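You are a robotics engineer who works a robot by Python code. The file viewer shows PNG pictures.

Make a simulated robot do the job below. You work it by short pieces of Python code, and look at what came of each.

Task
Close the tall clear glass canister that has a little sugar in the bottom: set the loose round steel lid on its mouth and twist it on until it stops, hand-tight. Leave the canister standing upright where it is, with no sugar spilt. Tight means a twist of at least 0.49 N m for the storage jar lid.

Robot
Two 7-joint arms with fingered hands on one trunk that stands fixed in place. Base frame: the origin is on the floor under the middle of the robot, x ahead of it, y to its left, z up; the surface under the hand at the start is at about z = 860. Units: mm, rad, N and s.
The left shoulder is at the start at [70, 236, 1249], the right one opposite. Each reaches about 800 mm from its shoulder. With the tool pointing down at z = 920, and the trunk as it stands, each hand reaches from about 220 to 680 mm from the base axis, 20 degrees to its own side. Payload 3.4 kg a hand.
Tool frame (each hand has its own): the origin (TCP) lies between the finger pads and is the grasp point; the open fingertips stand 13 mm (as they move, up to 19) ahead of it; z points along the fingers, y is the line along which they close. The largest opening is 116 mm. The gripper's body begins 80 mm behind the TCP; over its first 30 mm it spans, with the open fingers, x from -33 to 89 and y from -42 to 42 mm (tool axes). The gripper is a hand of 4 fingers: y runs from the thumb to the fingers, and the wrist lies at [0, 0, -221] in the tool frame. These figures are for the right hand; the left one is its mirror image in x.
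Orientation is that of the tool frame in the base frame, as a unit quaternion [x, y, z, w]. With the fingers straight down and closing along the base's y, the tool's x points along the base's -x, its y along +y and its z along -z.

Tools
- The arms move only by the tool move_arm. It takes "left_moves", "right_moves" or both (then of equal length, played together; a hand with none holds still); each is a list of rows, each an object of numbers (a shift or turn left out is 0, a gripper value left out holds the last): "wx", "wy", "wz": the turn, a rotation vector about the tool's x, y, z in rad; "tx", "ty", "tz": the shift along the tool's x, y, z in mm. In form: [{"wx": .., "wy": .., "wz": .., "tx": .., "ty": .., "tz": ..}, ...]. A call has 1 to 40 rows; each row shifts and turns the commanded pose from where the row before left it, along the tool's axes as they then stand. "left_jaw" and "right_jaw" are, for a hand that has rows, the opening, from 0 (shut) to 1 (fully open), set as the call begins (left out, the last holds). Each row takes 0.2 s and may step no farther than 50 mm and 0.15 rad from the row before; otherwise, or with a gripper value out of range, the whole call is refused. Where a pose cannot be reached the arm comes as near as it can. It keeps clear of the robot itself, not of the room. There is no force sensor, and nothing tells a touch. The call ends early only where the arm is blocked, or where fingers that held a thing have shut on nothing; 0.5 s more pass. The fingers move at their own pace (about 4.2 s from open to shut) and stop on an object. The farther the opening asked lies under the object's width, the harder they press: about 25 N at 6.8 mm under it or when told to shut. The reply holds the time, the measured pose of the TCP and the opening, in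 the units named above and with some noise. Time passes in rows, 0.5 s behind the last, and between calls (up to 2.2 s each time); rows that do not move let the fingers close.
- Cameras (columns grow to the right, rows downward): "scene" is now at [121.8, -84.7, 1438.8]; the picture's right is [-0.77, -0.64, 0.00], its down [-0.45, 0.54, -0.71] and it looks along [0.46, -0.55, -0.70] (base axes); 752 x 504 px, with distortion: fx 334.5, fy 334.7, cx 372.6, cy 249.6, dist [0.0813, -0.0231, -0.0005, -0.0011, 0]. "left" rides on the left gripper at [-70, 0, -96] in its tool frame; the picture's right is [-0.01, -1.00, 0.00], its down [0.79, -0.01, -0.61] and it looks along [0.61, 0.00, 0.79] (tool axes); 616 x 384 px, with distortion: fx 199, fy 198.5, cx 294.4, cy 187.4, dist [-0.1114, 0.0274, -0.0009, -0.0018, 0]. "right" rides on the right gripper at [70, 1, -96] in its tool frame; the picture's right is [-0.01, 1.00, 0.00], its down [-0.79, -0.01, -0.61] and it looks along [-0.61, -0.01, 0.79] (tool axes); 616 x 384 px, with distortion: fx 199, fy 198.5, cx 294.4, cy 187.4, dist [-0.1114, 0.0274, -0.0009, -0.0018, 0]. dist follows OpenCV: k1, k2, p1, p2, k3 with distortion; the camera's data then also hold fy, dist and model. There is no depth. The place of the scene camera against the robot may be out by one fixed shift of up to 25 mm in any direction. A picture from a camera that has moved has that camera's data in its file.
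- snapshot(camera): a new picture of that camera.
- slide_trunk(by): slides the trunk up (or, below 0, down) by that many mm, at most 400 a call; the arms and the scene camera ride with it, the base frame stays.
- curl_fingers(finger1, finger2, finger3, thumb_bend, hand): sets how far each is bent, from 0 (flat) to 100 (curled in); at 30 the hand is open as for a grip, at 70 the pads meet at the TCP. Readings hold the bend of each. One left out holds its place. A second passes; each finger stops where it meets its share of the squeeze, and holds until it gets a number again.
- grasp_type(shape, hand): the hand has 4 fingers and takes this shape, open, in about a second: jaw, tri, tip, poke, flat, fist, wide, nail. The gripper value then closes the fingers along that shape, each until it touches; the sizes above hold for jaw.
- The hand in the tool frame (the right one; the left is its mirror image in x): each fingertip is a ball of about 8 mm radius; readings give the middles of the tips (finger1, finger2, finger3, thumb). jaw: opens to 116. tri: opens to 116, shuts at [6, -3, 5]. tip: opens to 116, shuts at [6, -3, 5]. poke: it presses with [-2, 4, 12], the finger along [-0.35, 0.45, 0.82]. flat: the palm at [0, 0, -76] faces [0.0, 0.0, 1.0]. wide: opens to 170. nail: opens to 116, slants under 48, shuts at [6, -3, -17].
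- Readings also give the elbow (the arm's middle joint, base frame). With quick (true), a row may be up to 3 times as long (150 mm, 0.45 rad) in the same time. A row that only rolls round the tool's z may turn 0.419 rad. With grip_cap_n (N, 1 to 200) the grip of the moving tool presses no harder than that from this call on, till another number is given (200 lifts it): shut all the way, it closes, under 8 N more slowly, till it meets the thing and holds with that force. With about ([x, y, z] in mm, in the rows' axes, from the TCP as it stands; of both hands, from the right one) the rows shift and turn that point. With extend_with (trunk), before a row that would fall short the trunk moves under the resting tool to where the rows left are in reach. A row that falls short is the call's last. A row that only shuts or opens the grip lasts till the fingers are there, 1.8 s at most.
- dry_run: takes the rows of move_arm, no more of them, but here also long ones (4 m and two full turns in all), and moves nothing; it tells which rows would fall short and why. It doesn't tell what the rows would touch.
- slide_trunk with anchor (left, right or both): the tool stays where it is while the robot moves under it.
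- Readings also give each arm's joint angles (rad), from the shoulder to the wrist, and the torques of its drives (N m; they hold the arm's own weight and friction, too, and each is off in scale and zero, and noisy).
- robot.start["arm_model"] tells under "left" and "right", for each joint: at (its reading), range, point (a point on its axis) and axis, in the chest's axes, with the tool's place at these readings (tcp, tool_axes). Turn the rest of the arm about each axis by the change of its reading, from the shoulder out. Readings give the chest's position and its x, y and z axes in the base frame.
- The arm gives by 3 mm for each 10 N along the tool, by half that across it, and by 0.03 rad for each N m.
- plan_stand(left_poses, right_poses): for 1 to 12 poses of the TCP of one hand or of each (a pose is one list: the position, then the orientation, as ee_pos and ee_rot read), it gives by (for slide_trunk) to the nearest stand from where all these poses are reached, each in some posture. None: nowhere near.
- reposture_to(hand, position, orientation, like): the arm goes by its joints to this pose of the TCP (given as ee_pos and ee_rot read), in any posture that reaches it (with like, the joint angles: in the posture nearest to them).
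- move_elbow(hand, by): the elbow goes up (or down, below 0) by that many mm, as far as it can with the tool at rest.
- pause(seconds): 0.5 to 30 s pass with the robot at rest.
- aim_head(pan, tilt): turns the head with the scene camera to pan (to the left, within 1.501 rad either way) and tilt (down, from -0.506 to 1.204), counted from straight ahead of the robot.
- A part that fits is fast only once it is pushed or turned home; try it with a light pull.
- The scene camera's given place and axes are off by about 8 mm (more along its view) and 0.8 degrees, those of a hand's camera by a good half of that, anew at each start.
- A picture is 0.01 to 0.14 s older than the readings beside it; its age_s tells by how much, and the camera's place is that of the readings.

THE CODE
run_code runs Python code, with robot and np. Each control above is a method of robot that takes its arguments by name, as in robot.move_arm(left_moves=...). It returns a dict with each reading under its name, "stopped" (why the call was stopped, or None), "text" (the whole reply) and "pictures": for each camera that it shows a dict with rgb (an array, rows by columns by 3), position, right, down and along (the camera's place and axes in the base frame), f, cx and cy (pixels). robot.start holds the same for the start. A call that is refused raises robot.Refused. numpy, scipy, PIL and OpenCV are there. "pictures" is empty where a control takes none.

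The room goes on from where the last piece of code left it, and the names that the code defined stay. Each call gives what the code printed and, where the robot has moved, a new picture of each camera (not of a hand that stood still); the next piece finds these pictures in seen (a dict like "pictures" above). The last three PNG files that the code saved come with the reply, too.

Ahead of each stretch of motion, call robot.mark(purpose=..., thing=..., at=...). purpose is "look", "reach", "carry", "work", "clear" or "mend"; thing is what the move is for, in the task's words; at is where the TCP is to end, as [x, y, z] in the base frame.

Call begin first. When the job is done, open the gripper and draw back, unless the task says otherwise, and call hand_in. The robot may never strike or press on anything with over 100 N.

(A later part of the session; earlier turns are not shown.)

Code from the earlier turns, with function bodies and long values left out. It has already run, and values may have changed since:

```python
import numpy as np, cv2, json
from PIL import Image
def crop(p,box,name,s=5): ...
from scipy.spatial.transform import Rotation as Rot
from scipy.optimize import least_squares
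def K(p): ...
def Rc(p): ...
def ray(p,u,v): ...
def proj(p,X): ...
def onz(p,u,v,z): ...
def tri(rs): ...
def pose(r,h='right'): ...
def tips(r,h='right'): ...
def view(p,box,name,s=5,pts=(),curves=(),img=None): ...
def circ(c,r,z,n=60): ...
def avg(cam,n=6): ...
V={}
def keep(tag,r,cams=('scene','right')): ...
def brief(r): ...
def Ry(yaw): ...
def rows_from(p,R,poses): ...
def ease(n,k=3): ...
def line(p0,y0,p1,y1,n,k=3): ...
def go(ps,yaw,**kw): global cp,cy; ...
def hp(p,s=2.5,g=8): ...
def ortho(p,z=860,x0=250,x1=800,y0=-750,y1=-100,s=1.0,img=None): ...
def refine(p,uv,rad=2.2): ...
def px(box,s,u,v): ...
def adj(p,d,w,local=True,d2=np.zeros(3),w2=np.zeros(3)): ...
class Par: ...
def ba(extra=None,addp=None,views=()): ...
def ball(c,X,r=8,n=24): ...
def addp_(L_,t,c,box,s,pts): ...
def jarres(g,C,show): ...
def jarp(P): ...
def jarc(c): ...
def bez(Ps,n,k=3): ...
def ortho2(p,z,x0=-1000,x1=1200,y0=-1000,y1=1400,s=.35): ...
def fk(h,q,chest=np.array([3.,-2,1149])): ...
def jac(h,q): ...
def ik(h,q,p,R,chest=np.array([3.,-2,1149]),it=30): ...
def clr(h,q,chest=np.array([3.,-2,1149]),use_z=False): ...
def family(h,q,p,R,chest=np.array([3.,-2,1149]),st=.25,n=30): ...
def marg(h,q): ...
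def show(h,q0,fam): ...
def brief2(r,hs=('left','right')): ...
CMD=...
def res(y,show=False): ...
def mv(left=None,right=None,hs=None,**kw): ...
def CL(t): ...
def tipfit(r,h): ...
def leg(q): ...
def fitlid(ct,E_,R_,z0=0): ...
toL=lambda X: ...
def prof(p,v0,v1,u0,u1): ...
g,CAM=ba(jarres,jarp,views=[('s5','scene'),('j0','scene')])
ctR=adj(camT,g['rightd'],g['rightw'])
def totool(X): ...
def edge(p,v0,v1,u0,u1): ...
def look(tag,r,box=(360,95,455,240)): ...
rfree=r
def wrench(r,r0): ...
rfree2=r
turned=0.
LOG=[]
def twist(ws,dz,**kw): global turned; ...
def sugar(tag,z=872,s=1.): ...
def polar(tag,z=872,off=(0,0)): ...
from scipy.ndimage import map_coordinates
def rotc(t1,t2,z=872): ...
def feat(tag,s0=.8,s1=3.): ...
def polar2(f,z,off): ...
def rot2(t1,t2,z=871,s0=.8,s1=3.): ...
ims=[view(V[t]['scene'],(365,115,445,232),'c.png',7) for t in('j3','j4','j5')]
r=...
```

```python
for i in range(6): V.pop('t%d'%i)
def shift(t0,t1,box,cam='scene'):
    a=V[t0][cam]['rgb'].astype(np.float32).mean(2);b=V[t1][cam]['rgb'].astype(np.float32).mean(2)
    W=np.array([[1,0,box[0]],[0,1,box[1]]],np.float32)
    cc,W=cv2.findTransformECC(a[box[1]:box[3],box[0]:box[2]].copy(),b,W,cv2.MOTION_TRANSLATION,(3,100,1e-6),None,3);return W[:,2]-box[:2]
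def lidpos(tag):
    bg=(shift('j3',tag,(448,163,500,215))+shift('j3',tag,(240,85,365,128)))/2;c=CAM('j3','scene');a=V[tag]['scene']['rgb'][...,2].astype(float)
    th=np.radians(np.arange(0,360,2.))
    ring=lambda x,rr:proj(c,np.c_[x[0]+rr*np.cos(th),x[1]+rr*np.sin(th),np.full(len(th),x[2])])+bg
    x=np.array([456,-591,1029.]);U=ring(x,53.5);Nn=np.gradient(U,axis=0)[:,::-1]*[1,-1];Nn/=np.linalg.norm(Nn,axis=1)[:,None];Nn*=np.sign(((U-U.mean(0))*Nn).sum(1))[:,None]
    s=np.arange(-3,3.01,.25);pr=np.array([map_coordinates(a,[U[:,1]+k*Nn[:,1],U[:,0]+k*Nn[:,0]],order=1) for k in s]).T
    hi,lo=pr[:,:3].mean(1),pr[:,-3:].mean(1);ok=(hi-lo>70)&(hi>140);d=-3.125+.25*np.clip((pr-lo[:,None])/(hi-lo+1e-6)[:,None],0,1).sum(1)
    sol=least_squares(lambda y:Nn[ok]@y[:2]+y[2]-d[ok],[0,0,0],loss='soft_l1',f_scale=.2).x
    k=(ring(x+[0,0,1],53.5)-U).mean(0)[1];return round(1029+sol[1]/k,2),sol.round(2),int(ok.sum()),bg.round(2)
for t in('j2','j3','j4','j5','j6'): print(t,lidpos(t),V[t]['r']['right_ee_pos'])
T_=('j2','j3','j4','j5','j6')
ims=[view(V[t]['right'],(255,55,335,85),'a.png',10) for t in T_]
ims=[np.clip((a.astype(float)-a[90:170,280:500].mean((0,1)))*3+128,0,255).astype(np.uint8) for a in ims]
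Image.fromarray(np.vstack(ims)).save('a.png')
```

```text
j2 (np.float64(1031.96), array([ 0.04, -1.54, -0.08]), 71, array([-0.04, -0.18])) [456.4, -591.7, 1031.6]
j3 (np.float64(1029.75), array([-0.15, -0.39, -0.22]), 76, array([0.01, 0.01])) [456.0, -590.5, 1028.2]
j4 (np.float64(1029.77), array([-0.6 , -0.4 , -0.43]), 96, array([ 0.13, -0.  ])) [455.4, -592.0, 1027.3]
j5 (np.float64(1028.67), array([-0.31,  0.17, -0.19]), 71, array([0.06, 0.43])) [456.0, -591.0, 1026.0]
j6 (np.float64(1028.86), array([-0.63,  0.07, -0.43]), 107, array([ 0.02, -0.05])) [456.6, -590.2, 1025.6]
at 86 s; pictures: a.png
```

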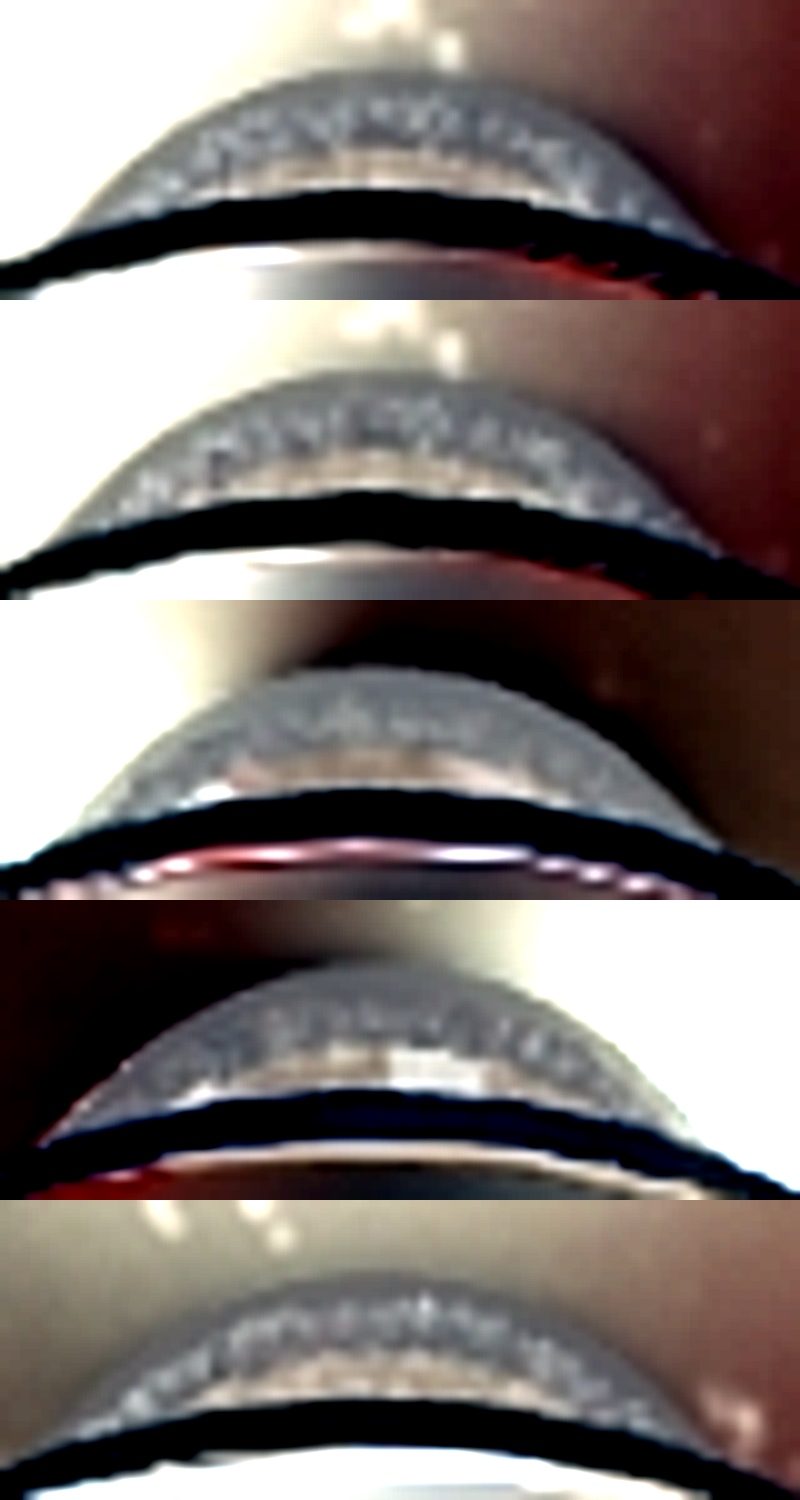

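```python
p,R=CMD['right'];T=np.array([455.2,-593.4,1027.3])
robot.mark(purpose='work',thing='round steel lid',at=[456,-591,1026])
ws=[-.1,-.25]+[-.41]*11+[-.3,-.15];a=np.cumsum(ws)
ps=[((p+T)/2,R),(T,R),(T,R),(T,R)]+[(T,R*Rot.from_rotvec([0,0,x])) for x in a]
r=mv(right=ps[:4],right_jaw=1.0)
if r['right_finger_gap']>114:
    r=mv(right=ps[4:]);print([k for k in r if 'reach' in k])
look('k0',r);print(lidpos('k0'),rot2('j6','k0'))
```

```text
t 86.7 stop None chest [3.0, -3.4, 1148.6]
right [ 457.7 -591.3 1025.6] yaw 1.6940 z [ 0.0028  0.0002 -1.    ] gap 115.9 el [170.7, -488.3, 1195.3] clr (-364, 759)
   q [2.133, 1.244, -2.019, 1.023, -1.47, 1.73, 2.766] tau [9.19, -5.91, 6.72, -0.13, 0.02, -0.31, -0.02]
   tips [[19.2, 65.7, 4.6], [-18.3, 65.6, 4.3], [-19.1, -64.9, 5.3], [19.0, -64.5, 5.6]] [30.0, 30.0, 30.0, 28.0]
t 90.2 stop None chest [3.1, -3.4, 1148.1]
right [ 456.5 -591.1 1025.1] yaw 0.7257 z [-0.0026  0.0012 -1.    ] gap 115.9 el [173.4, -488.4, 1192.9] clr (-363, 759)
   q [2.075, 1.255, -1.934, 1.023, -1.503, 1.751, -2.552] tau [8.61, -6.27, 6.75, -0.31, 0.05, -0.4, 0.02]
   tips [[19.2, 65.7, 4.6], [-18.3, 65.6, 4.3], [-19.0, -65.7, 4.1], [19.5, -66.3, 5.2]] [30.0, 30.0, 30.0, 29.0]
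[]
cmd [ 455.2 -593.4 1027.3] read [ 456.5 -591.1 1025.1] via cam [ 455.4 -592.3 1025. ] fk [ 453.5 -590.4 1030.3] tipfit [ 1.  -0.2 68.5]
(np.float64(1028.96), array([-0.27,  0.02, -0.12]), 88, array([ 0.08, -0.57])) ([(-126, 0.26, (2, -1)), (28, 0.24, (-1, -3)), (-2, 0.23, (1, 0))], 'at0 0.22')
at 90 s; pictures: scene, right, a.png, b.png
```

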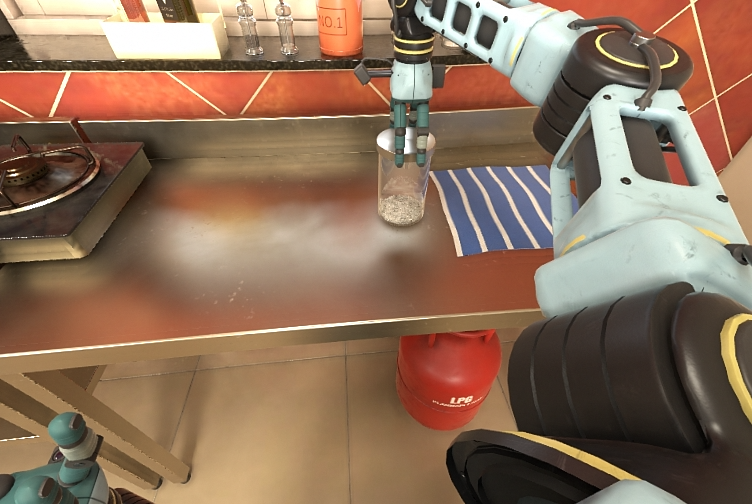

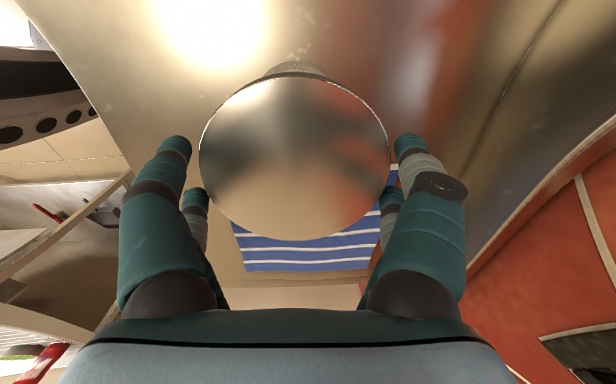

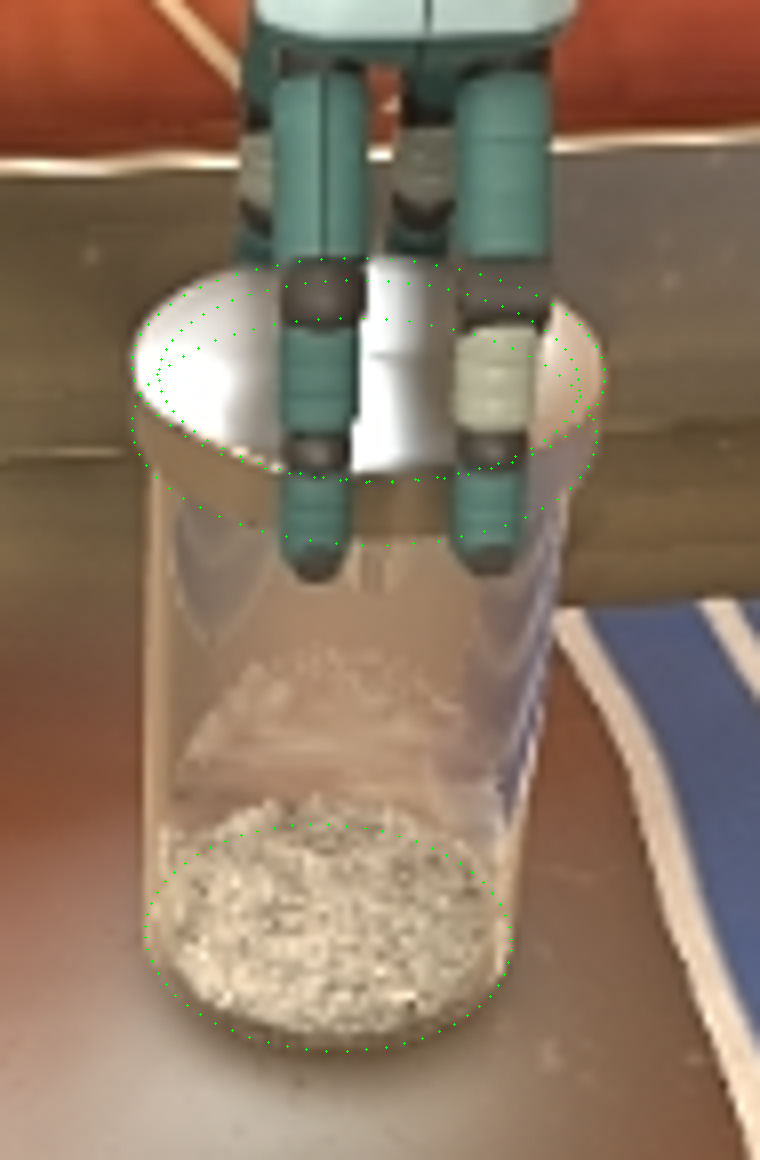

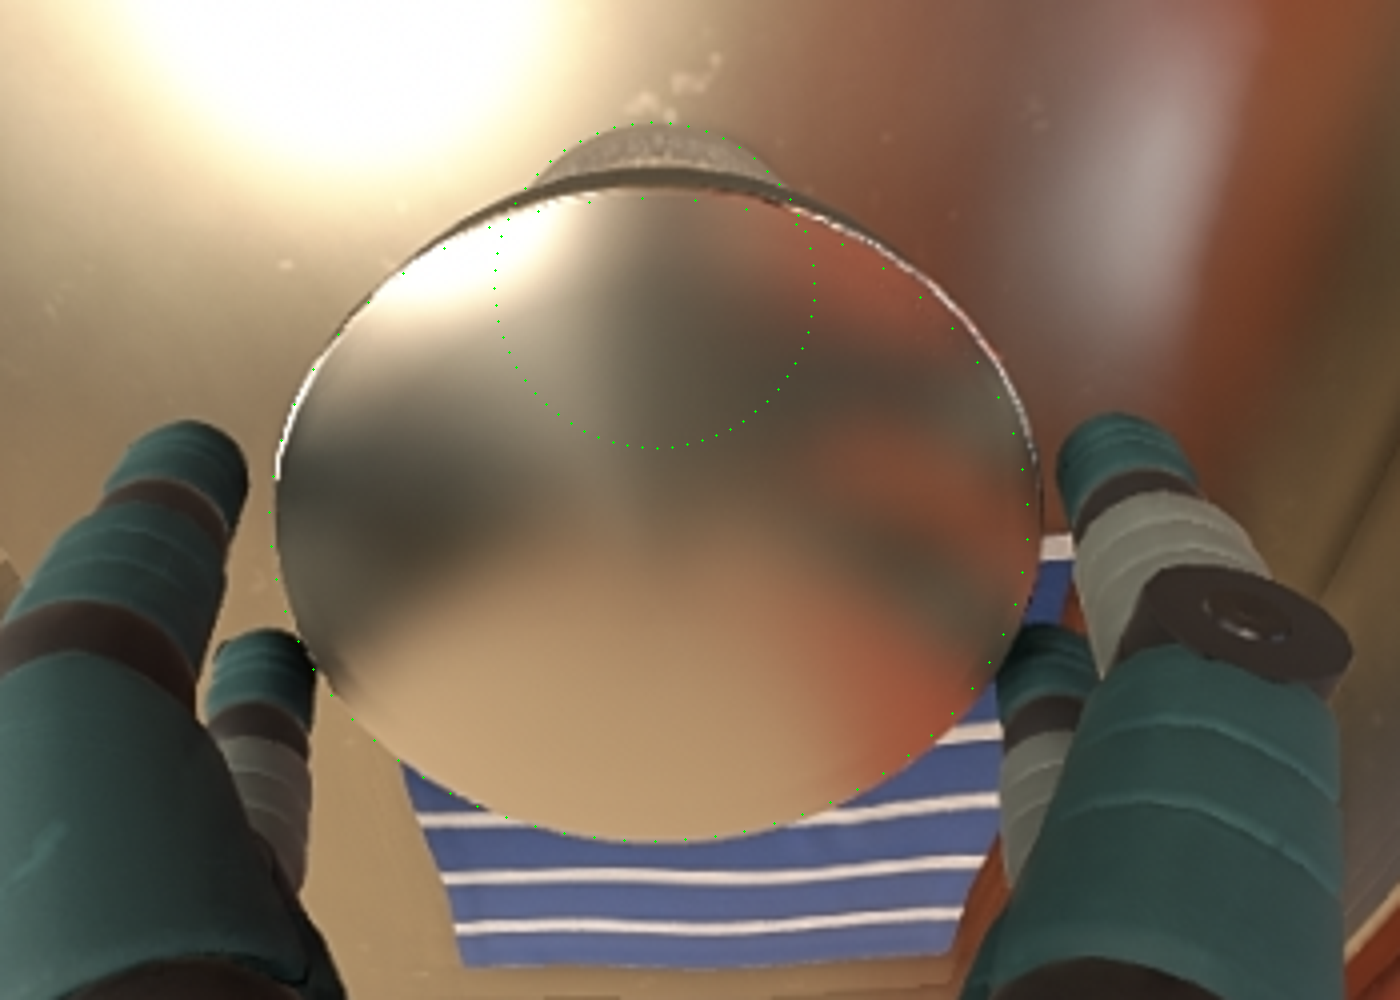

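```python
E8=[];addp_(E8,'k0','right',(130,30),4,[(276,510),(1043,510),(660,187),(660,844),(403,764),(938,741),(1025,420),(296,400)])
lc=fitlid(ctR,E8,54);print(lc)
r0={'right_joint torques':np.mean([rfree['right_joint torques'],rfree2['right_joint torques'],r['right_joint torques'],[9.19,-5.91,6.72,-0.13,0.02,-0.31,-0.02]],0)};print(r0)
p,R=CMD['right'];T=p+R.apply([lc[0][0]*.8,lc[0][1]*.8,lc[0][2]+1.7])
r=mv(right=[(T,R)]*4,right_jaw=0.81,grip_cap_n=16);print(tipfit(r,'right'),wrench(r,r0))
r=twist([0,0,0],6.5)
r=twist([.08,.16,.16,.08],.3)
look('k1',r)
```

```text
(array([ 0.9,  0.9, -3.9]), array([-0.5, -0. ,  0.2,  0. ,  0.2, -0. , -0.1,  0.2]))
{'right_joint torques': array([ 8.8575, -5.82  ,  6.8025,  0.0225,  0.0325, -0.3975,  0.01  ])}
t 91.6 stop None chest [2.7, -3.2, 1148.1]
right [ 456.4 -591.4 1028. ] yaw 0.7220 z [-0.0045  0.0005 -1.    ] gap 101.5 el [174.2, -483.8, 1195.7] clr (-364, 759)
   q [2.077, 1.243, -1.93, 1.005, -1.503, 1.758, -2.553] tau [8.86, -5.98, 6.94, 0.2, -0.05, -0.72, 0.09]
   tips [[19.1, 58.6, 6.1], [-18.7, 56.3, 6.0], [-19.4, -55.1, 6.8], [18.5, -54.8, 4.7]] [36.0, 36.0, 38.0, 36.0]
(array([ 1.4,  1.2, 59.3]), array([ 0.7, -0.7,  0.7, -0.7])) [ 1.02  0.13 -0.43 -0.17 -0.07 -0.08]
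t 92.7 stop None chest [0.4, 0.0, 1148.0]
right [ 455.7 -592.7 1025.9] yaw 0.7239 z [ 0.0012  0.0026 -1.    ] gap 99.5 el [172.6, -486.9, 1191.7] clr (-360, 756)
   q [2.068, 1.246, -1.929, 1.009, -1.501, 1.751, -2.553] tau [2.92, -4.76, 3.17, 0.5, 0.69, -0.36, -0.07]
   tips [[19.0, 59.1, 6.5], [-19.6, 58.8, 5.9], [-18.6, -54.5, 5.3], [19.2, -53.9, 4.3]] [35.0, 35.0, 38.0, 38.0]
turned 5.39 lag 0.0010 dz 2.9 wrench [  2.1    1.34 -14.65   0.33   0.32   0.08] []
t 94.0 stop None chest [1.4, -0.7, 1149.7]
right [ 456.7 -590.3 1027.3] yaw 0.2467 z [ 0.0057  0.0027 -1.    ] gap 99.5 el [174.4, -486.0, 1194.7] clr (-362, 756)
   q [2.094, 1.246, -1.97, 1.012, -1.484, 1.735, -2.075] tau [5.24, -3.54, 4.02, -0.29, -0.25, -0.67, 0.14]
   tips [[18.8, 57.4, 5.0], [-19.6, 58.8, 5.9], [-18.6, -54.5, 5.3], [19.2, -53.9, 4.3]] [35.0, 35.0, 38.0, 37.0]
turned 5.87 lag 0.0039 dz 4.6 wrench [  0.55  -1.7  -10.13   0.05  -0.09  -0.13] []
cmd [ 456.2 -593.5 1022.7] read [ 456.7 -590.3 1027.3] via cam [ 456.9 -589.4 1026.5] fk [ 456.1 -590.9 1029.7] tipfit [-1.5  2.  59.3]
at 94 s; pictures: scene, right, a.png, b.png
```

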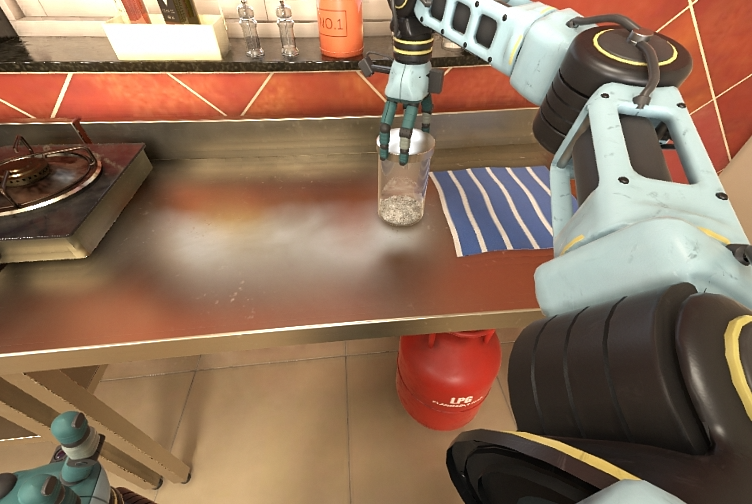

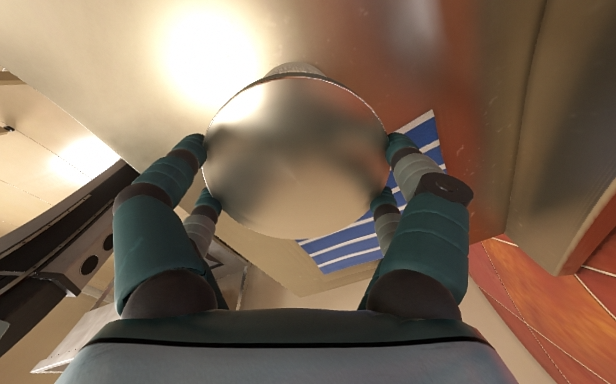

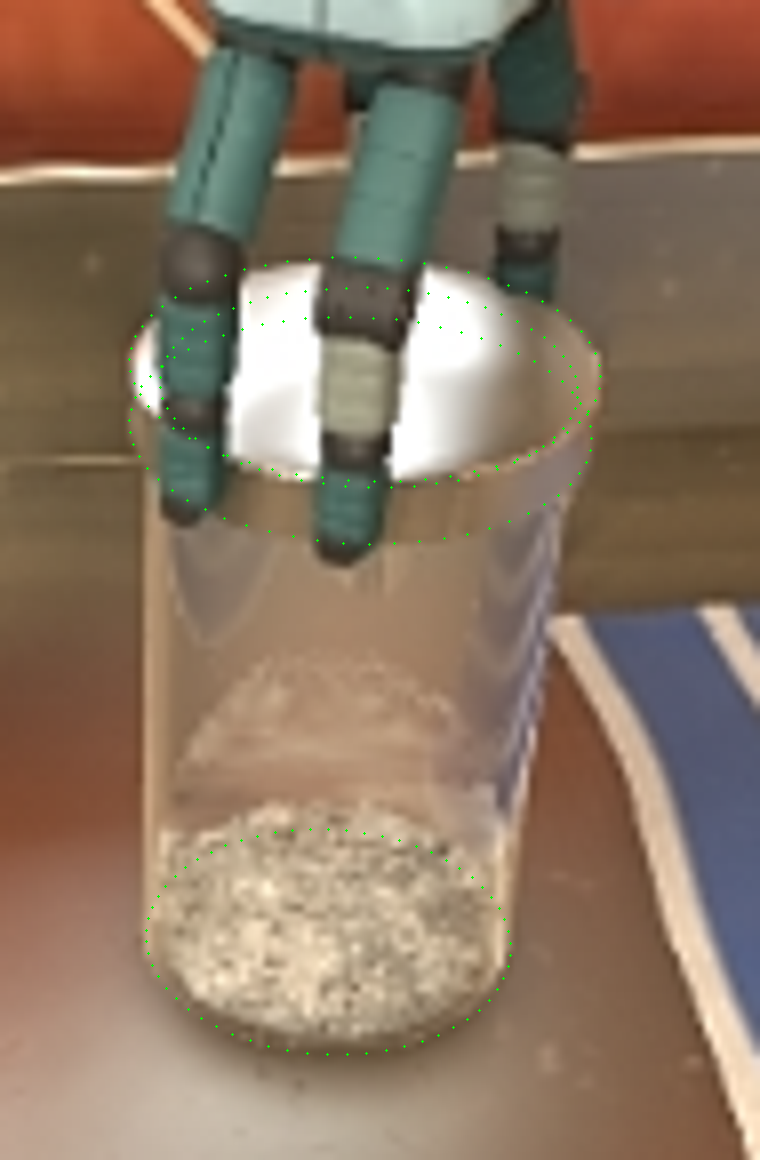

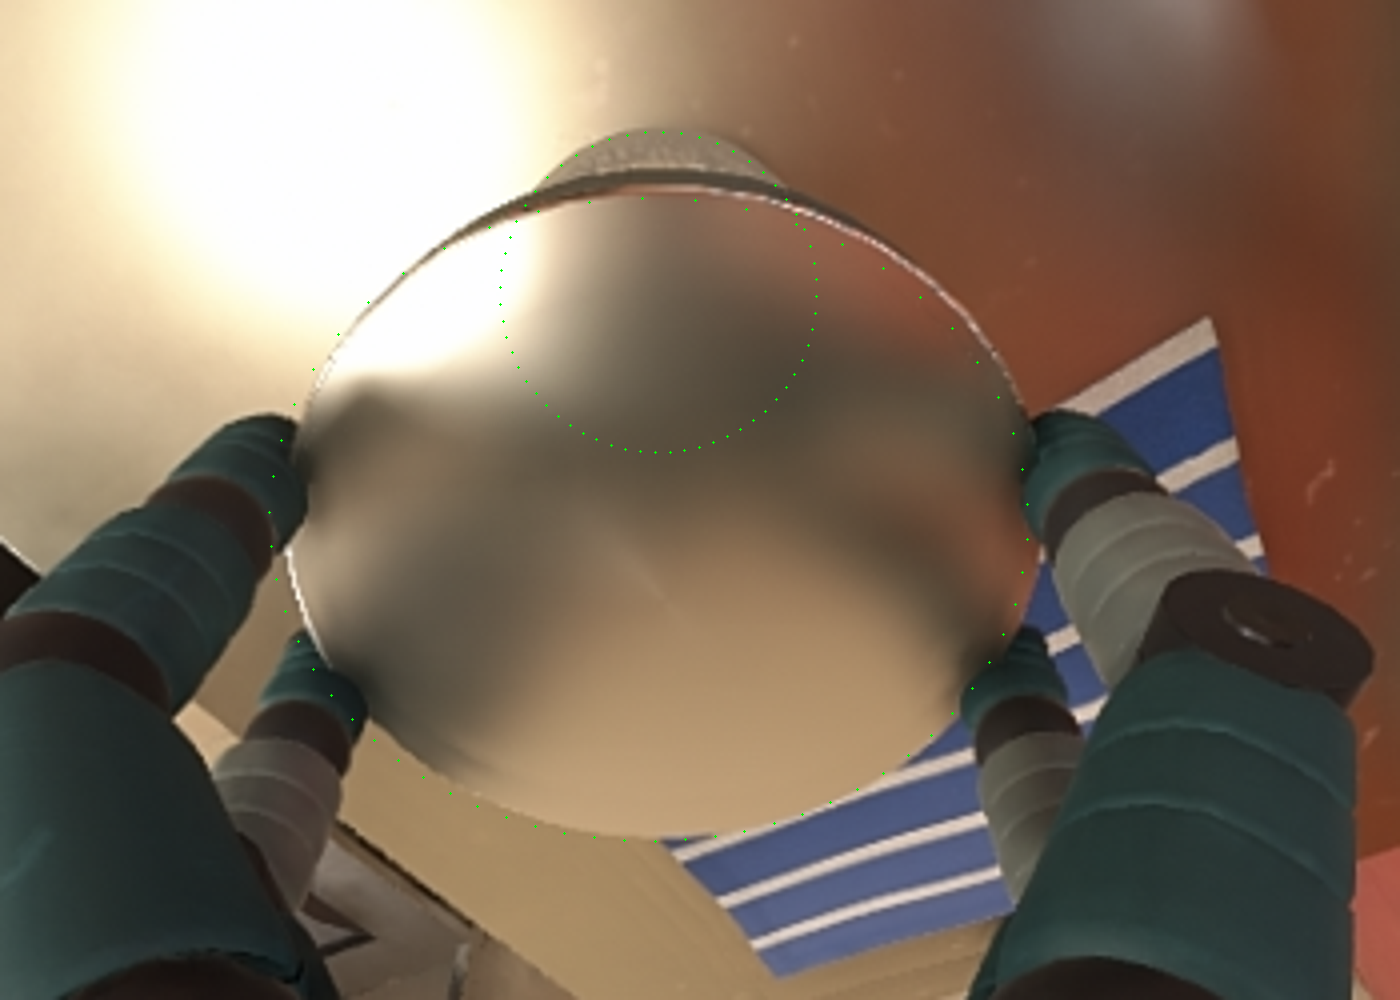

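```python
LC=np.array([1.0,1.8,0.])
def twist(ws,dz,**kw):
    global turned
    p,R=CMD['right'];c=p+R.apply(LC);ps=[];a=0;tot=sum(ws)
    for i,w in enumerate(ws):
        a+=w;R2=R*Rot.from_rotvec([0,0,a]);ps.append((c-R2.apply(LC)+[0,0,-dz*(a/tot if tot else (i+1)/len(ws))],R2))
    r=mv(right=ps,**kw);turned+=tot
    lag=(pose(r)[1].inv()*CMD['right'][1]).as_rotvec()[2]
    print('turned %.2f'%turned,'lag %.4f'%lag,'dz %.1f'%(pose(r)[0][2]-CMD['right'][0][2]),'wrench',wrench(r,r0),[k for k in r if 'reach' in k]);LOG.append((turned,r));return r
n=0
while r['right_joint torques'][6]<.26 and n<3 and not r['stopped']:
    r=twist([.08]+[.145]*4+[.08],.35);n+=1
look('k2',r);print(lidpos('k1'),lidpos('k2'))
```

```text
t 95.7 stop None chest [1.3, -1.2, 1149.7]
right [ 458.2 -592.  1026.1] yaw -0.4909 z [ 0.0049  0.0029 -1.    ] gap 99.7 el [171.7, -482.9, 1195.9] clr (-391, 757)
   q [2.07, 1.243, -1.939, 1.007, -1.494, 1.74, -1.337] tau [5.99, -4.38, 4.24, 0.01, -0.05, -0.81, 0.16]
   tips [[18.8, 57.4, 5.0], [-19.6, 58.8, 5.9], [-19.0, -54.7, 5.9], [19.2, -55.1, 4.8]] [36.0, 36.0, 38.0, 37.0]
turned 6.61 lag 0.0062 dz 3.7 wrench [ 1.45 -0.69 -9.23 -0.02 -0.07 -0.15] []
t 97.6 stop None chest [1.6, -0.9, 1150.2]
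right [ 459.4 -591.  1025.7] yaw -1.2326 z [ 0.0033 -0.0023 -1.    ] gap 100.1 el [174.4, -486.5, 1197.8] clr (-388, 757)
   q [2.089, 1.234, -1.976, 1.0, -1.478, 1.726, -0.6] tau [4.42, -3.84, 3.53, -0.18, -0.05, -0.2, 0.15]
   tips [[18.8, 57.4, 5.0], [-19.6, 58.8, 5.9], [-19.0, -54.7, 5.9], [19.2, -55.1, 4.8]] [36.0, 36.0, 38.0, 37.0]
turned 7.35 lag 0.0046 dz 3.7 wrench [  0.09  -0.67 -10.97   0.12   0.2   -0.14] []
t 99.6 stop None chest [1.4, -1.0, 1150.2]
right [ 460.9 -592.  1025.7] yaw -1.9723 z [ 0.0033 -0.005  -1.    ] gap 99.6 el [174.4, -487.3, 1194.3] clr (-366, 757)
   q [2.066, 1.232, -1.946, 0.993, -1.492, 1.731, 0.138] tau [5.03, -4.06, 3.25, 0.39, 0.06, -0.11, 0.13]
   tips [[18.8, 57.4, 5.0], [-18.7, 56.8, 5.2], [-19.0, -54.7, 5.9], [18.1, -55.0, 4.9]] [36.0, 36.0, 38.0, 37.0]
turned 8.09 lag 0.0049 dz 4.1 wrench [ -0.81   1.06 -11.01  -0.14   0.07  -0.12] []
cmd [ 459.7 -594.8 1021.6] read [ 460.9 -592.  1025.7] via cam [ 459.9 -591.3 1025.3] fk [ 459.9 -591.4 1028.1] tipfit [ 0.5  1.2 59. ]
(np.float64(1029.22), array([-1.36, -0.11, -0.65]), 47, array([0.35, 0.38])) (np.float64(1028.4), array([-2.08,  0.31, -0.55]), 75, array([0.12, 0.58]))
at 100 s; pictures: scene, right, a.png, b.png
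```

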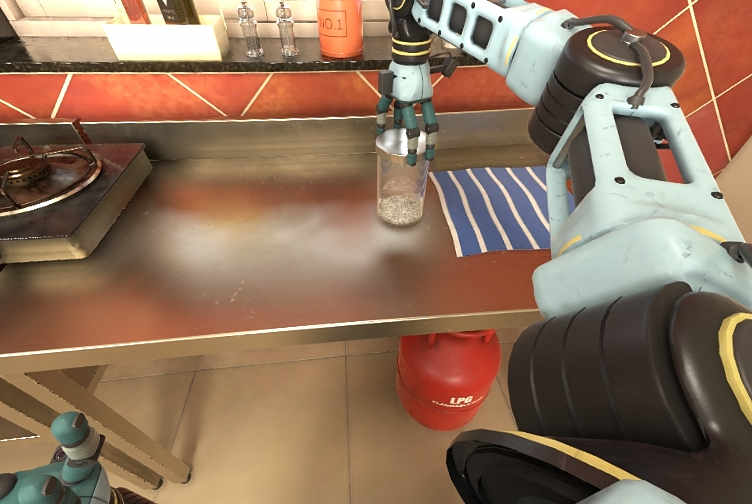

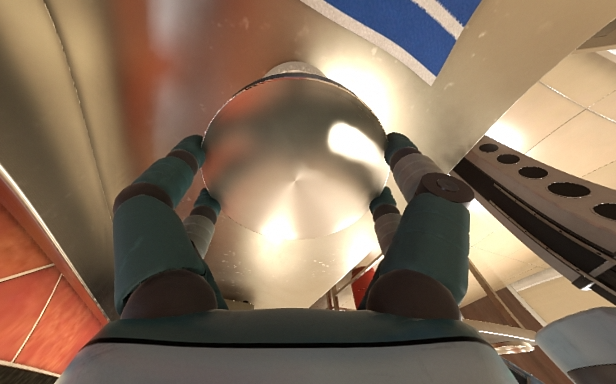

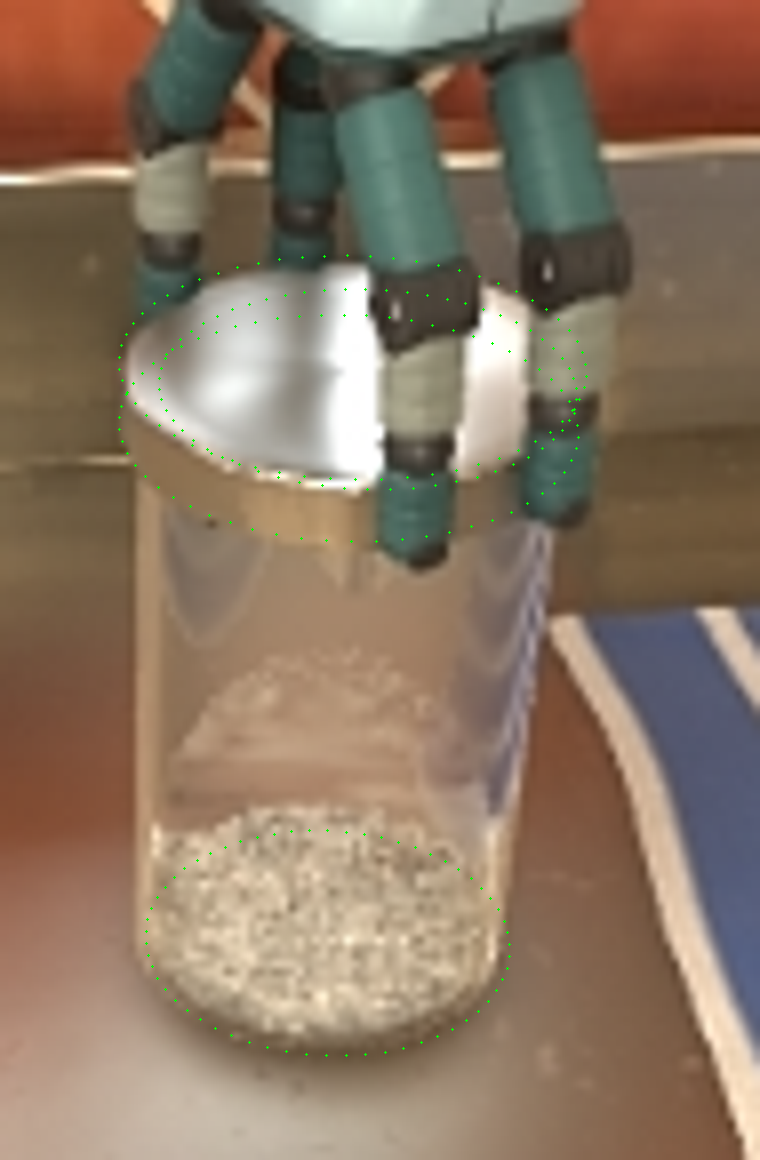

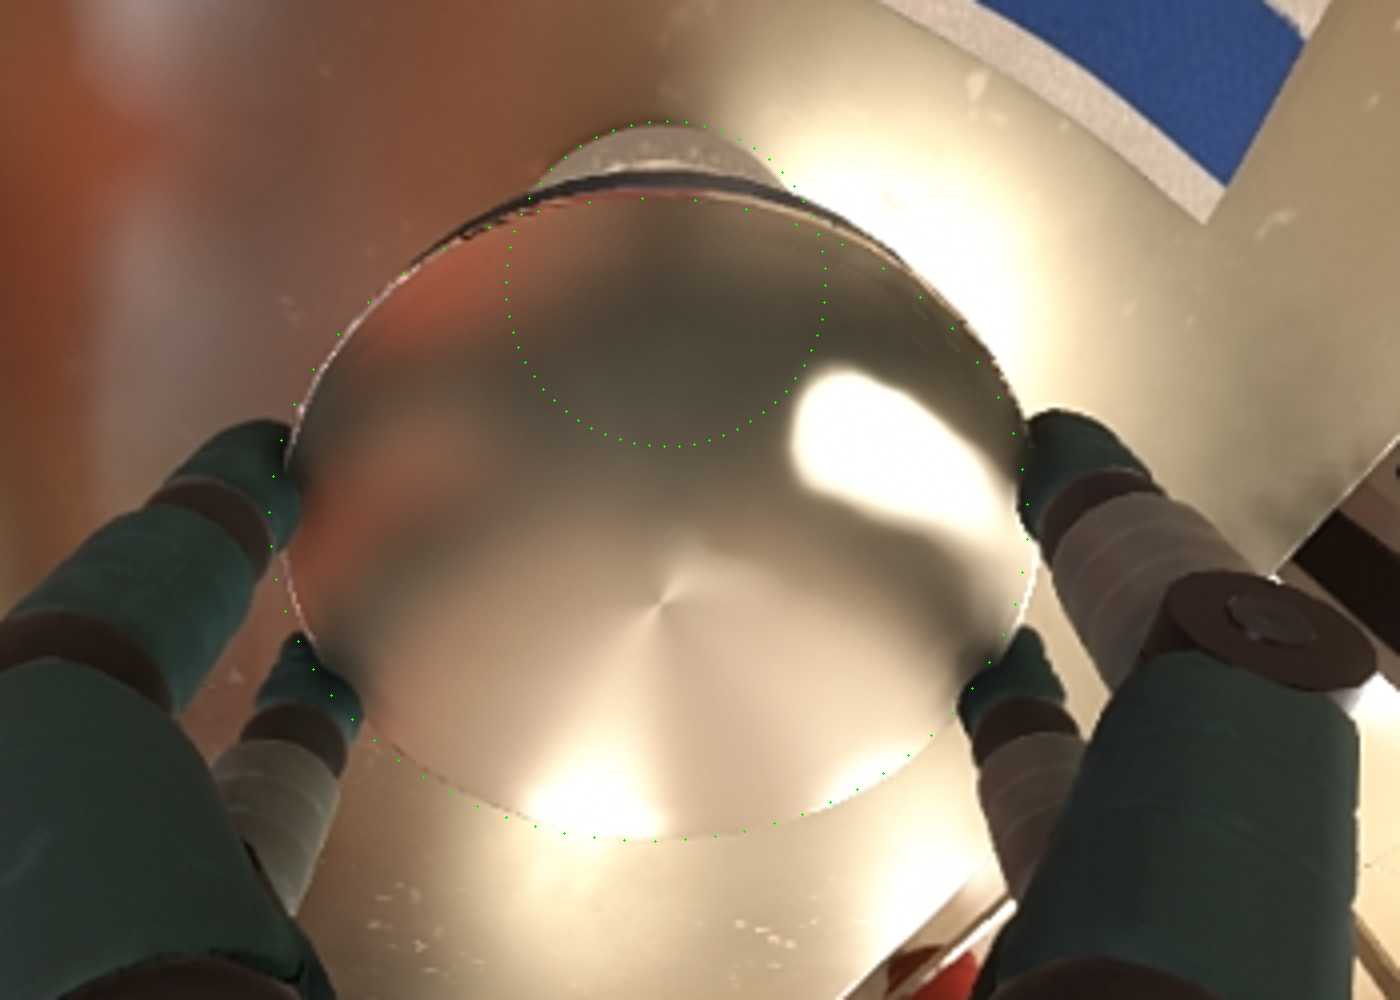

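```python
LC=np.array([.5,.9,0.])
def twist(ws,dz,dxy=(0,0),**kw):
    global turned
    p,R=CMD['right'];c=p+R.apply(LC);ps=[];a=0;tot=sum(ws)
    for i,w in enumerate(ws):
        a+=w;R2=R*Rot.from_rotvec([0,0,a]);ps.append((c-R2.apply(LC)+np.r_[dxy,-dz]*(a/tot if tot else (i+1)/len(ws)),R2))
    r=mv(right=ps,**kw);turned+=tot
    lag=(pose(r)[1].inv()*CMD['right'][1]).as_rotvec()[2]
    print('turned %.2f'%turned,'lag %.4f'%lag,'dz %.1f'%(pose(r)[0][2]-CMD['right'][0][2]),'wrench',wrench(r,r0),[k for k in r if 'reach' in k]);LOG.append((turned,r));return r
n=0
while r['right_joint torques'][6]<.26 and n<3 and not r['stopped']:
    r=twist([.08]+[.145]*4+[.08],.4,(-.8,-.3));n+=1;look('k%d'%(2+n),r);print(lidpos('k%d'%(2+n)))
```

```text
t 101.4 stop None chest [0.7, -0.2, 1146.3]
right [ 459.6 -591.9 1025.6] yaw -2.7103 z [ 0.0043 -0.0011 -1.    ] gap 100.1 el [175.7, -483.7, 1193.8] clr (-364, 756)
   q [2.103, 1.229, -2.0, 0.99, -1.466, 1.723, 0.873] tau [4.27, -3.44, 3.44, 0.15, 0.08, -0.37, 0.19]
   tips [[18.8, 57.4, 5.0], [-19.6, 58.2, 6.1], [-19.0, -54.7, 5.9], [18.1, -55.0, 4.9]] [36.0, 36.0, 38.0, 37.0]
turned 8.83 lag 0.0068 dz 4.3 wrench [ -0.05   0.05 -12.28   0.06  -0.02  -0.18] []
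cmd [ 458.7 -595.8 1021.2] read [ 459.6 -591.9 1025.6] via cam [ 460.3 -590.8 1024.6] fk [ 459.  -591.7 1028.8] tipfit [-0.8  1.6 59.4]
(np.float64(1028.08), array([-1.54,  0.48, -0.12]), 54, array([0.21, 0.06]))
t 103.2 stop None chest [0.9, -0.6, 1146.2]
right [ 458.  -593.9 1025.4] yaw 2.8304 z [ 0.0056 -0.0029 -1.    ] gap 100.1 el [174.1, -486.8, 1198.3] clr (-365, 756)
   q [2.089, 1.241, -1.97, 0.998, -1.487, 1.73, 1.611] tau [4.56, -3.64, 3.6, 0.22, 0.15, -0.11, 0.17]
   tips [[18.8, 57.4, 5.0], [-18.9, 56.5, 6.0], [-19.0, -54.7, 5.9], [18.1, -55.0, 4.9]] [36.0, 36.0, 38.0, 37.0]
turned 9.57 lag 0.0043 dz 4.6 wrench [ -0.94   0.81 -11.2    0.02   0.01  -0.16] []
cmd [ 457.2 -596.5 1020.8] read [ 458.  -593.9 1025.4] via cam [ 458.1 -594.1 1025.5] fk [ 456.7 -594.  1029. ] tipfit [ 0.7  1.1 59. ]
(np.float64(1028.45), array([ 1.44,  0.29, -0.38]), 86, array([ 0.14, -0.01]))
t 105.0 stop None chest [0.7, -0.3, 1146.7]
right [ 455.9 -594.8 1024.7] yaw 2.0916 z [ 0.0042 -0.0047 -1.    ] gap 100.1 el [170.5, -487.1, 1196.7] clr (-363, 756)
   q [2.122, 1.243, -2.019, 1.009, -1.471, 1.719, 2.356] tau [4.06, -4.81, 3.63, -0.61, -0.03, -0.65, 0.17]
   tips [[18.8, 57.4, 5.0], [-19.4, 57.8, 6.8], [-19.0, -54.7, 5.9], [18.1, -55.0, 4.9]] [36.0, 36.0, 38.0, 37.0]
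turned 10.31 lag 0.0056 dz 4.2 wrench [  3.93  -2.36 -11.24   0.38   0.61  -0.17] []
cmd [ 455.7 -596.6 1020.4] read [ 455.9 -594.8 1024.7] via cam [ 455.6 -594.  1024. ] fk [ 455.8 -593.8 1028.1] tipfit [-0.5  1.5 59.3]
(np.float64(1028.32), array([ 0.13,  0.35, -0.41]), 131, array([0.22, 0.2 ]))
at 105 s; pictures: scene, right, a.png, b.png
```

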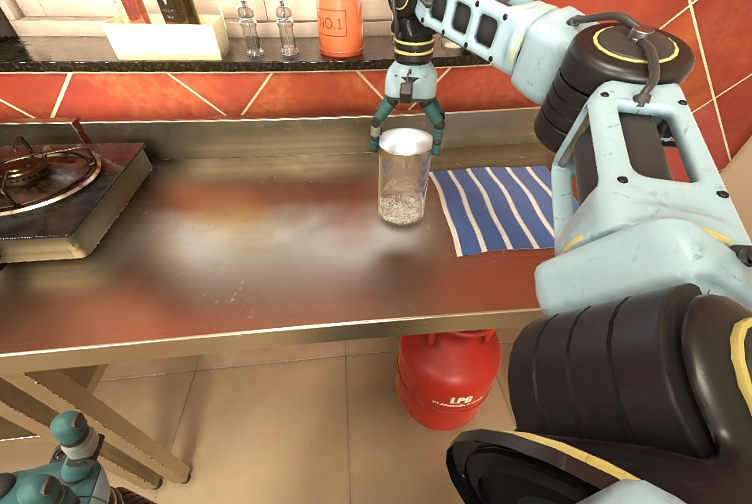

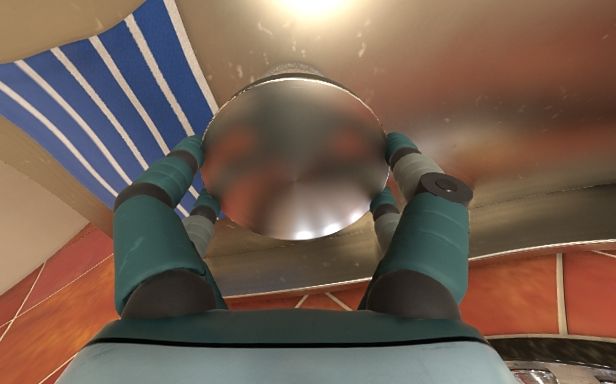

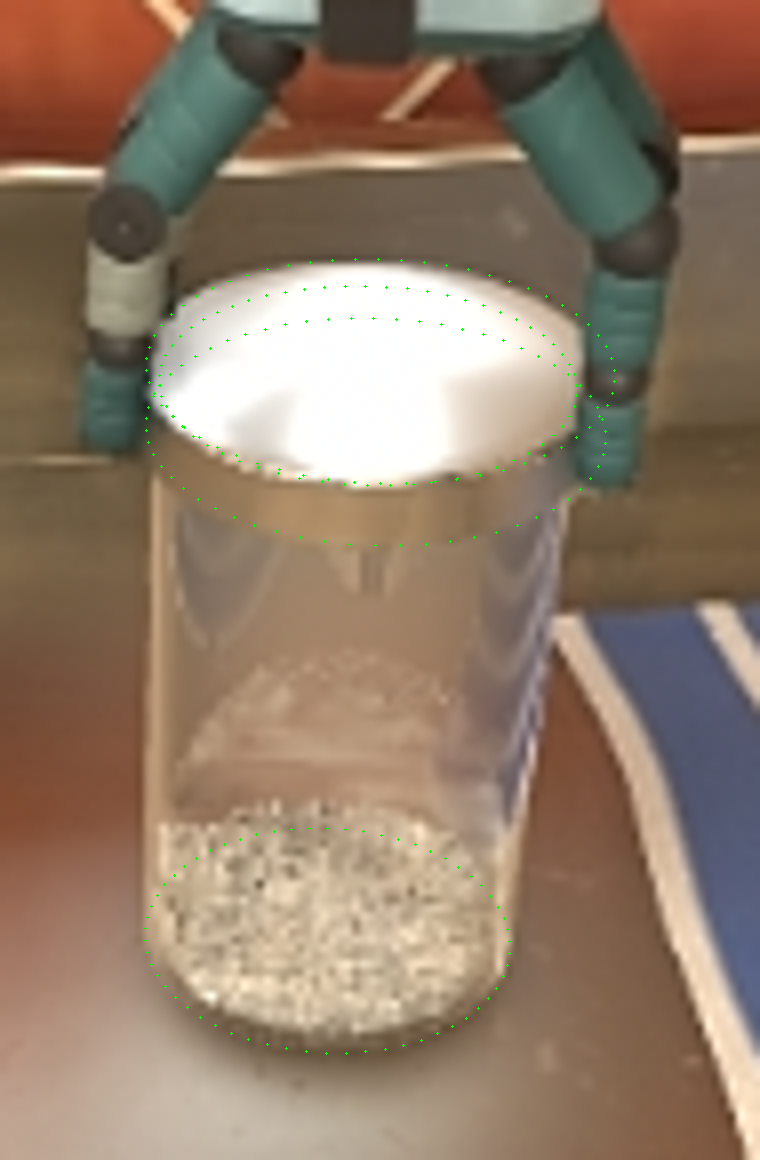

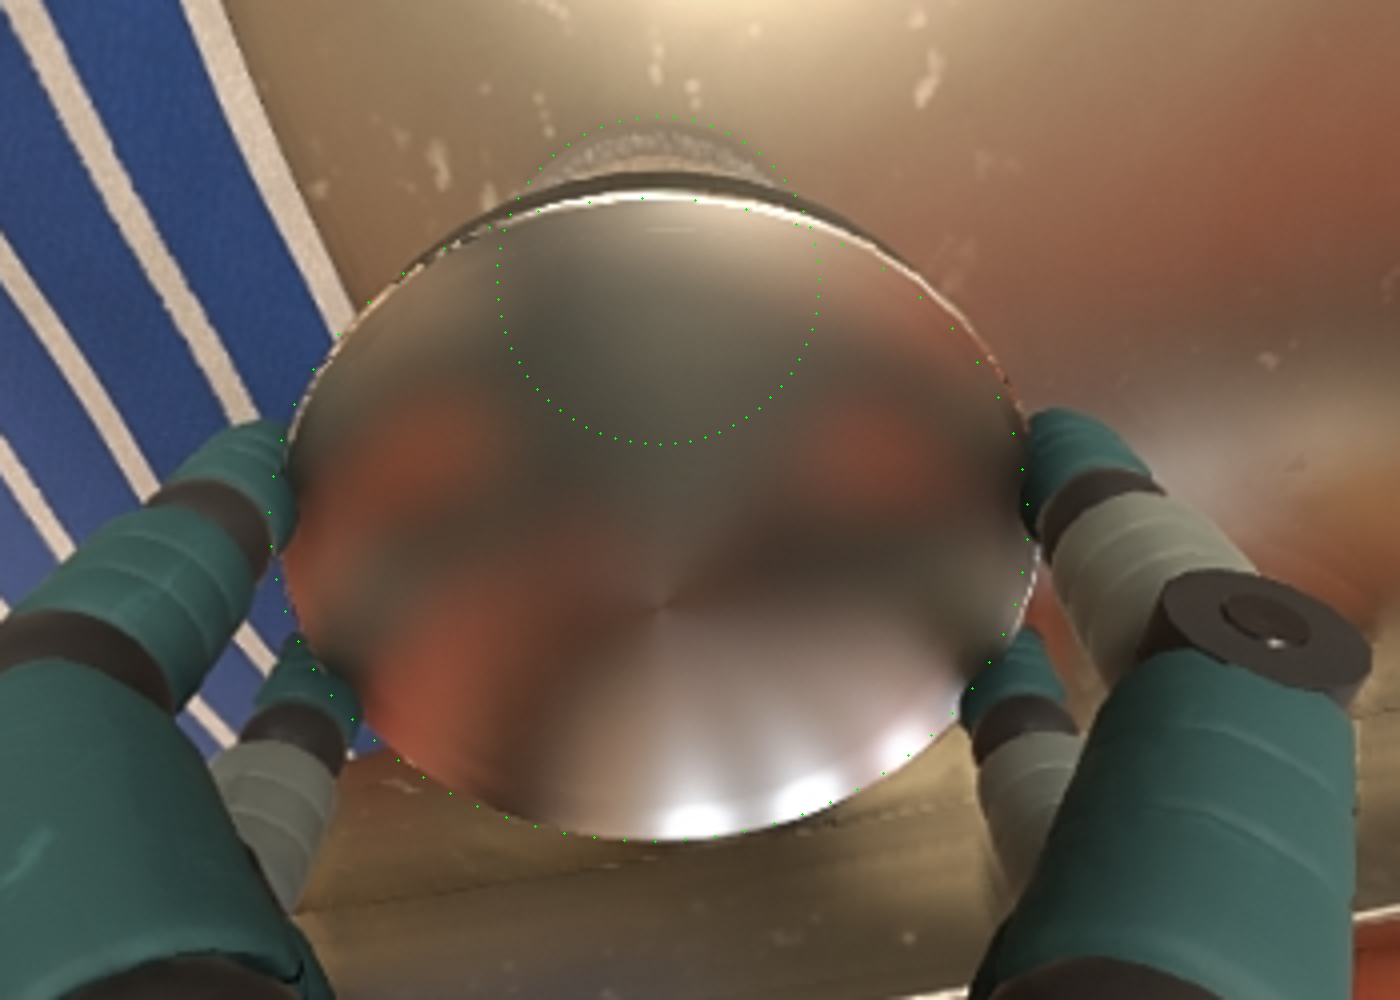

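```python
J0=np.array([456.3,-591.6]);J2=np.array([485.,-345.])
robot.mark(purpose='carry',thing='glass canister',at=[485,-345,1026])
p,R=CMD['right']
r=mv(right=[(p+[0,0,z],R) for z in(2,4.5,7,10,13,16,18.5,20)]);print(wrench(r,r0))
look('m0',r)
ch=np.array(r['chest position']);qL=np.array(r['left_joint angles'])
def Rside(head,tilt):
    d=np.array([np.cos(head)*np.cos(tilt),np.sin(head)*np.cos(tilt),-np.sin(tilt)]);x=np.array([0,0,1.])-d*d[2];x/=np.linalg.norm(x)
    return Rot.from_matrix(np.c_[x,np.cross(d,x),d])
for hd in(-65,-75,-85):
    Rs=Rside(np.radians(hd),np.radians(8))
    for seed in([1.2,0,-1.4,.9,-2.,-.5,-2.],[1.2,0,-1.4,.9,0,.5,1.],[1.2,0,-1.4,.9,0,.5,-1.5]):
        f=family('left',seed,np.r_[J2,958],Rs,ch,st=.6);print(hd,seed)
        for q in f[::2]: print('   ',q.round(2),fk('left',q,ch)[2][3].round(),marg('left',q).round(2))
```

```text
t 107.2 stop None chest [5.4, -2.7, 1148.9]
right [ 456.9 -595.5 1039.1] yaw 2.0872 z [ 0.0007 -0.0027 -1.    ] gap 100.0 el [172.2, -487.2, 1202.6] clr (-366, 758)
   q [2.145, 1.229, -2.005, 0.991, -1.48, 1.761, 2.354] tau [11.46, -7.44, 7.91, -0.2, -0.04, -0.29, 0.05]
   tips [[19.3, 56.6, 6.3], [-19.1, 56.8, 6.3], [-18.9, -54.8, 6.2], [18.1, -55.0, 4.9]] [36.0, 36.0, 38.0, 37.0]
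[ 0.41 -0.04  6.31 -0.03  0.22 -0.04]
cmd [ 455.7 -596.6 1040.4] read [ 456.9 -595.5 1039.1] via cam [ 457.7 -594.8 1038.9] fk [ 454.1 -592.7 1043.7] tipfit [-0.1  1.  58.9]
-65 [1.2, 0, -1.4, 0.9, -2.0, -0.5, -2.0]
-65 [1.2, 0, -1.4, 0.9, 0, 0.5, 1.0]
    [ 0.69 -0.35 -1.04  1.09  0.57 -0.3  -1.72] [241. 118. 966.] 0.05
    [ 0.96 -0.25 -1.39  1.09  0.08 -0.21 -0.75] [ 286.  139. 1005.] 0.15
    [ 1.21 -0.25 -1.71  1.09 -0.47 -0.26  0.22] [ 313.  141. 1055.] 0.15
    [ 1.6  -0.4  -2.21  1.09 -0.65 -0.47  1.1 ] [ 316.  107. 1140.] 0.0
-65 [1.2, 0, -1.4, 0.9, 0, 0.5, -1.5]
    [ 0.73 -0.33 -1.1   1.09  0.52 -0.28 -1.57] [251. 123. 972.] 0.07
    [ 0.99 -0.25 -1.43  1.09 -0.01 -0.21 -0.6 ] [ 291.  140. 1011.] 0.15
    [ 1.26 -0.26 -1.77  1.09 -0.54 -0.28  0.37] [ 316.  139. 1066.] 0.14
-75 [1.2, 0, -1.4, 0.9, -2.0, -0.5, -2.0]
-75 [1.2, 0, -1.4, 0.9, 0, 0.5, 1.0]
    [ 1.44 -0.31 -2.01  0.98  1.61  0.26 -1.49] [ 322.  128. 1104.] 0.1
    [ 1.23 -0.25 -1.69  0.98  0.81  0.08 -1.08] [ 315.  141. 1059.] 0.15
    [ 1.16 -0.24 -1.6   0.98 -0.09  0.06 -0.29] [ 310.  142. 1046.] 0.16
    [ 1.09 -0.24 -1.49  0.98 -0.99  0.09  0.48] [ 303.  141. 1032.] 0.16
    [ 0.8  -0.33 -1.05  0.98 -1.75  0.35  0.72] [263. 123. 985.] 0.07
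-75 [1.2, 0, -1.4, 0.9, 0, 0.5, -1.5]
    [ 1.48 -0.33 -2.08  0.98  1.68  0.3  -1.48] [ 321.  124. 1113.] 0.07
    [ 1.24 -0.25 -1.71  0.98  0.9   0.08 -1.15] [ 315.  141. 1061.] 0.15
    [ 1.17 -0.24 -1.61  0.98 -0.    0.06 -0.37] [ 310.  142. 1047.] 0.16
    [ 1.1  -0.24 -1.5   0.98 -0.9   0.09  0.41] [ 304.  141. 1034.] 0.16
    [ 0.85 -0.31 -1.12  0.98 -1.68  0.31  0.74] [270. 128. 991.] 0.09
-85 [1.2, 0, -1.4, 0.9, -2.0, -0.5, -2.0]
-85 [1.2, 0, -1.4, 0.9, 0, 0.5, 1.0]
    [ 1.46 -0.39 -2.15  0.75  0.95  0.48 -0.71] [ 313.  109. 1108.] 0.01
    [ 1.24 -0.31 -1.68  0.75 -0.01  0.38 -0.27] [ 309.  124. 1064.] 0.09
    [ 1.   -0.34 -1.2   0.75 -0.97  0.48  0.16] [ 287.  118. 1024.] 0.06
-85 [1.2, 0, -1.4, 0.9, 0, 0.5, -1.5]
    [ 1.44 -0.38 -2.11  0.75  0.87  0.46 -0.69] [ 314.  111. 1104.] 0.02
    [ 1.22 -0.31 -1.65  0.75 -0.1   0.38 -0.23] [ 308.  124. 1061.] 0.09
    [ 0.98 -0.35 -1.16  0.75 -1.05  0.5   0.19] [ 284.  116. 1020.] 0.05
at 107 s; pictures: scene, right, a.png, b.png
```

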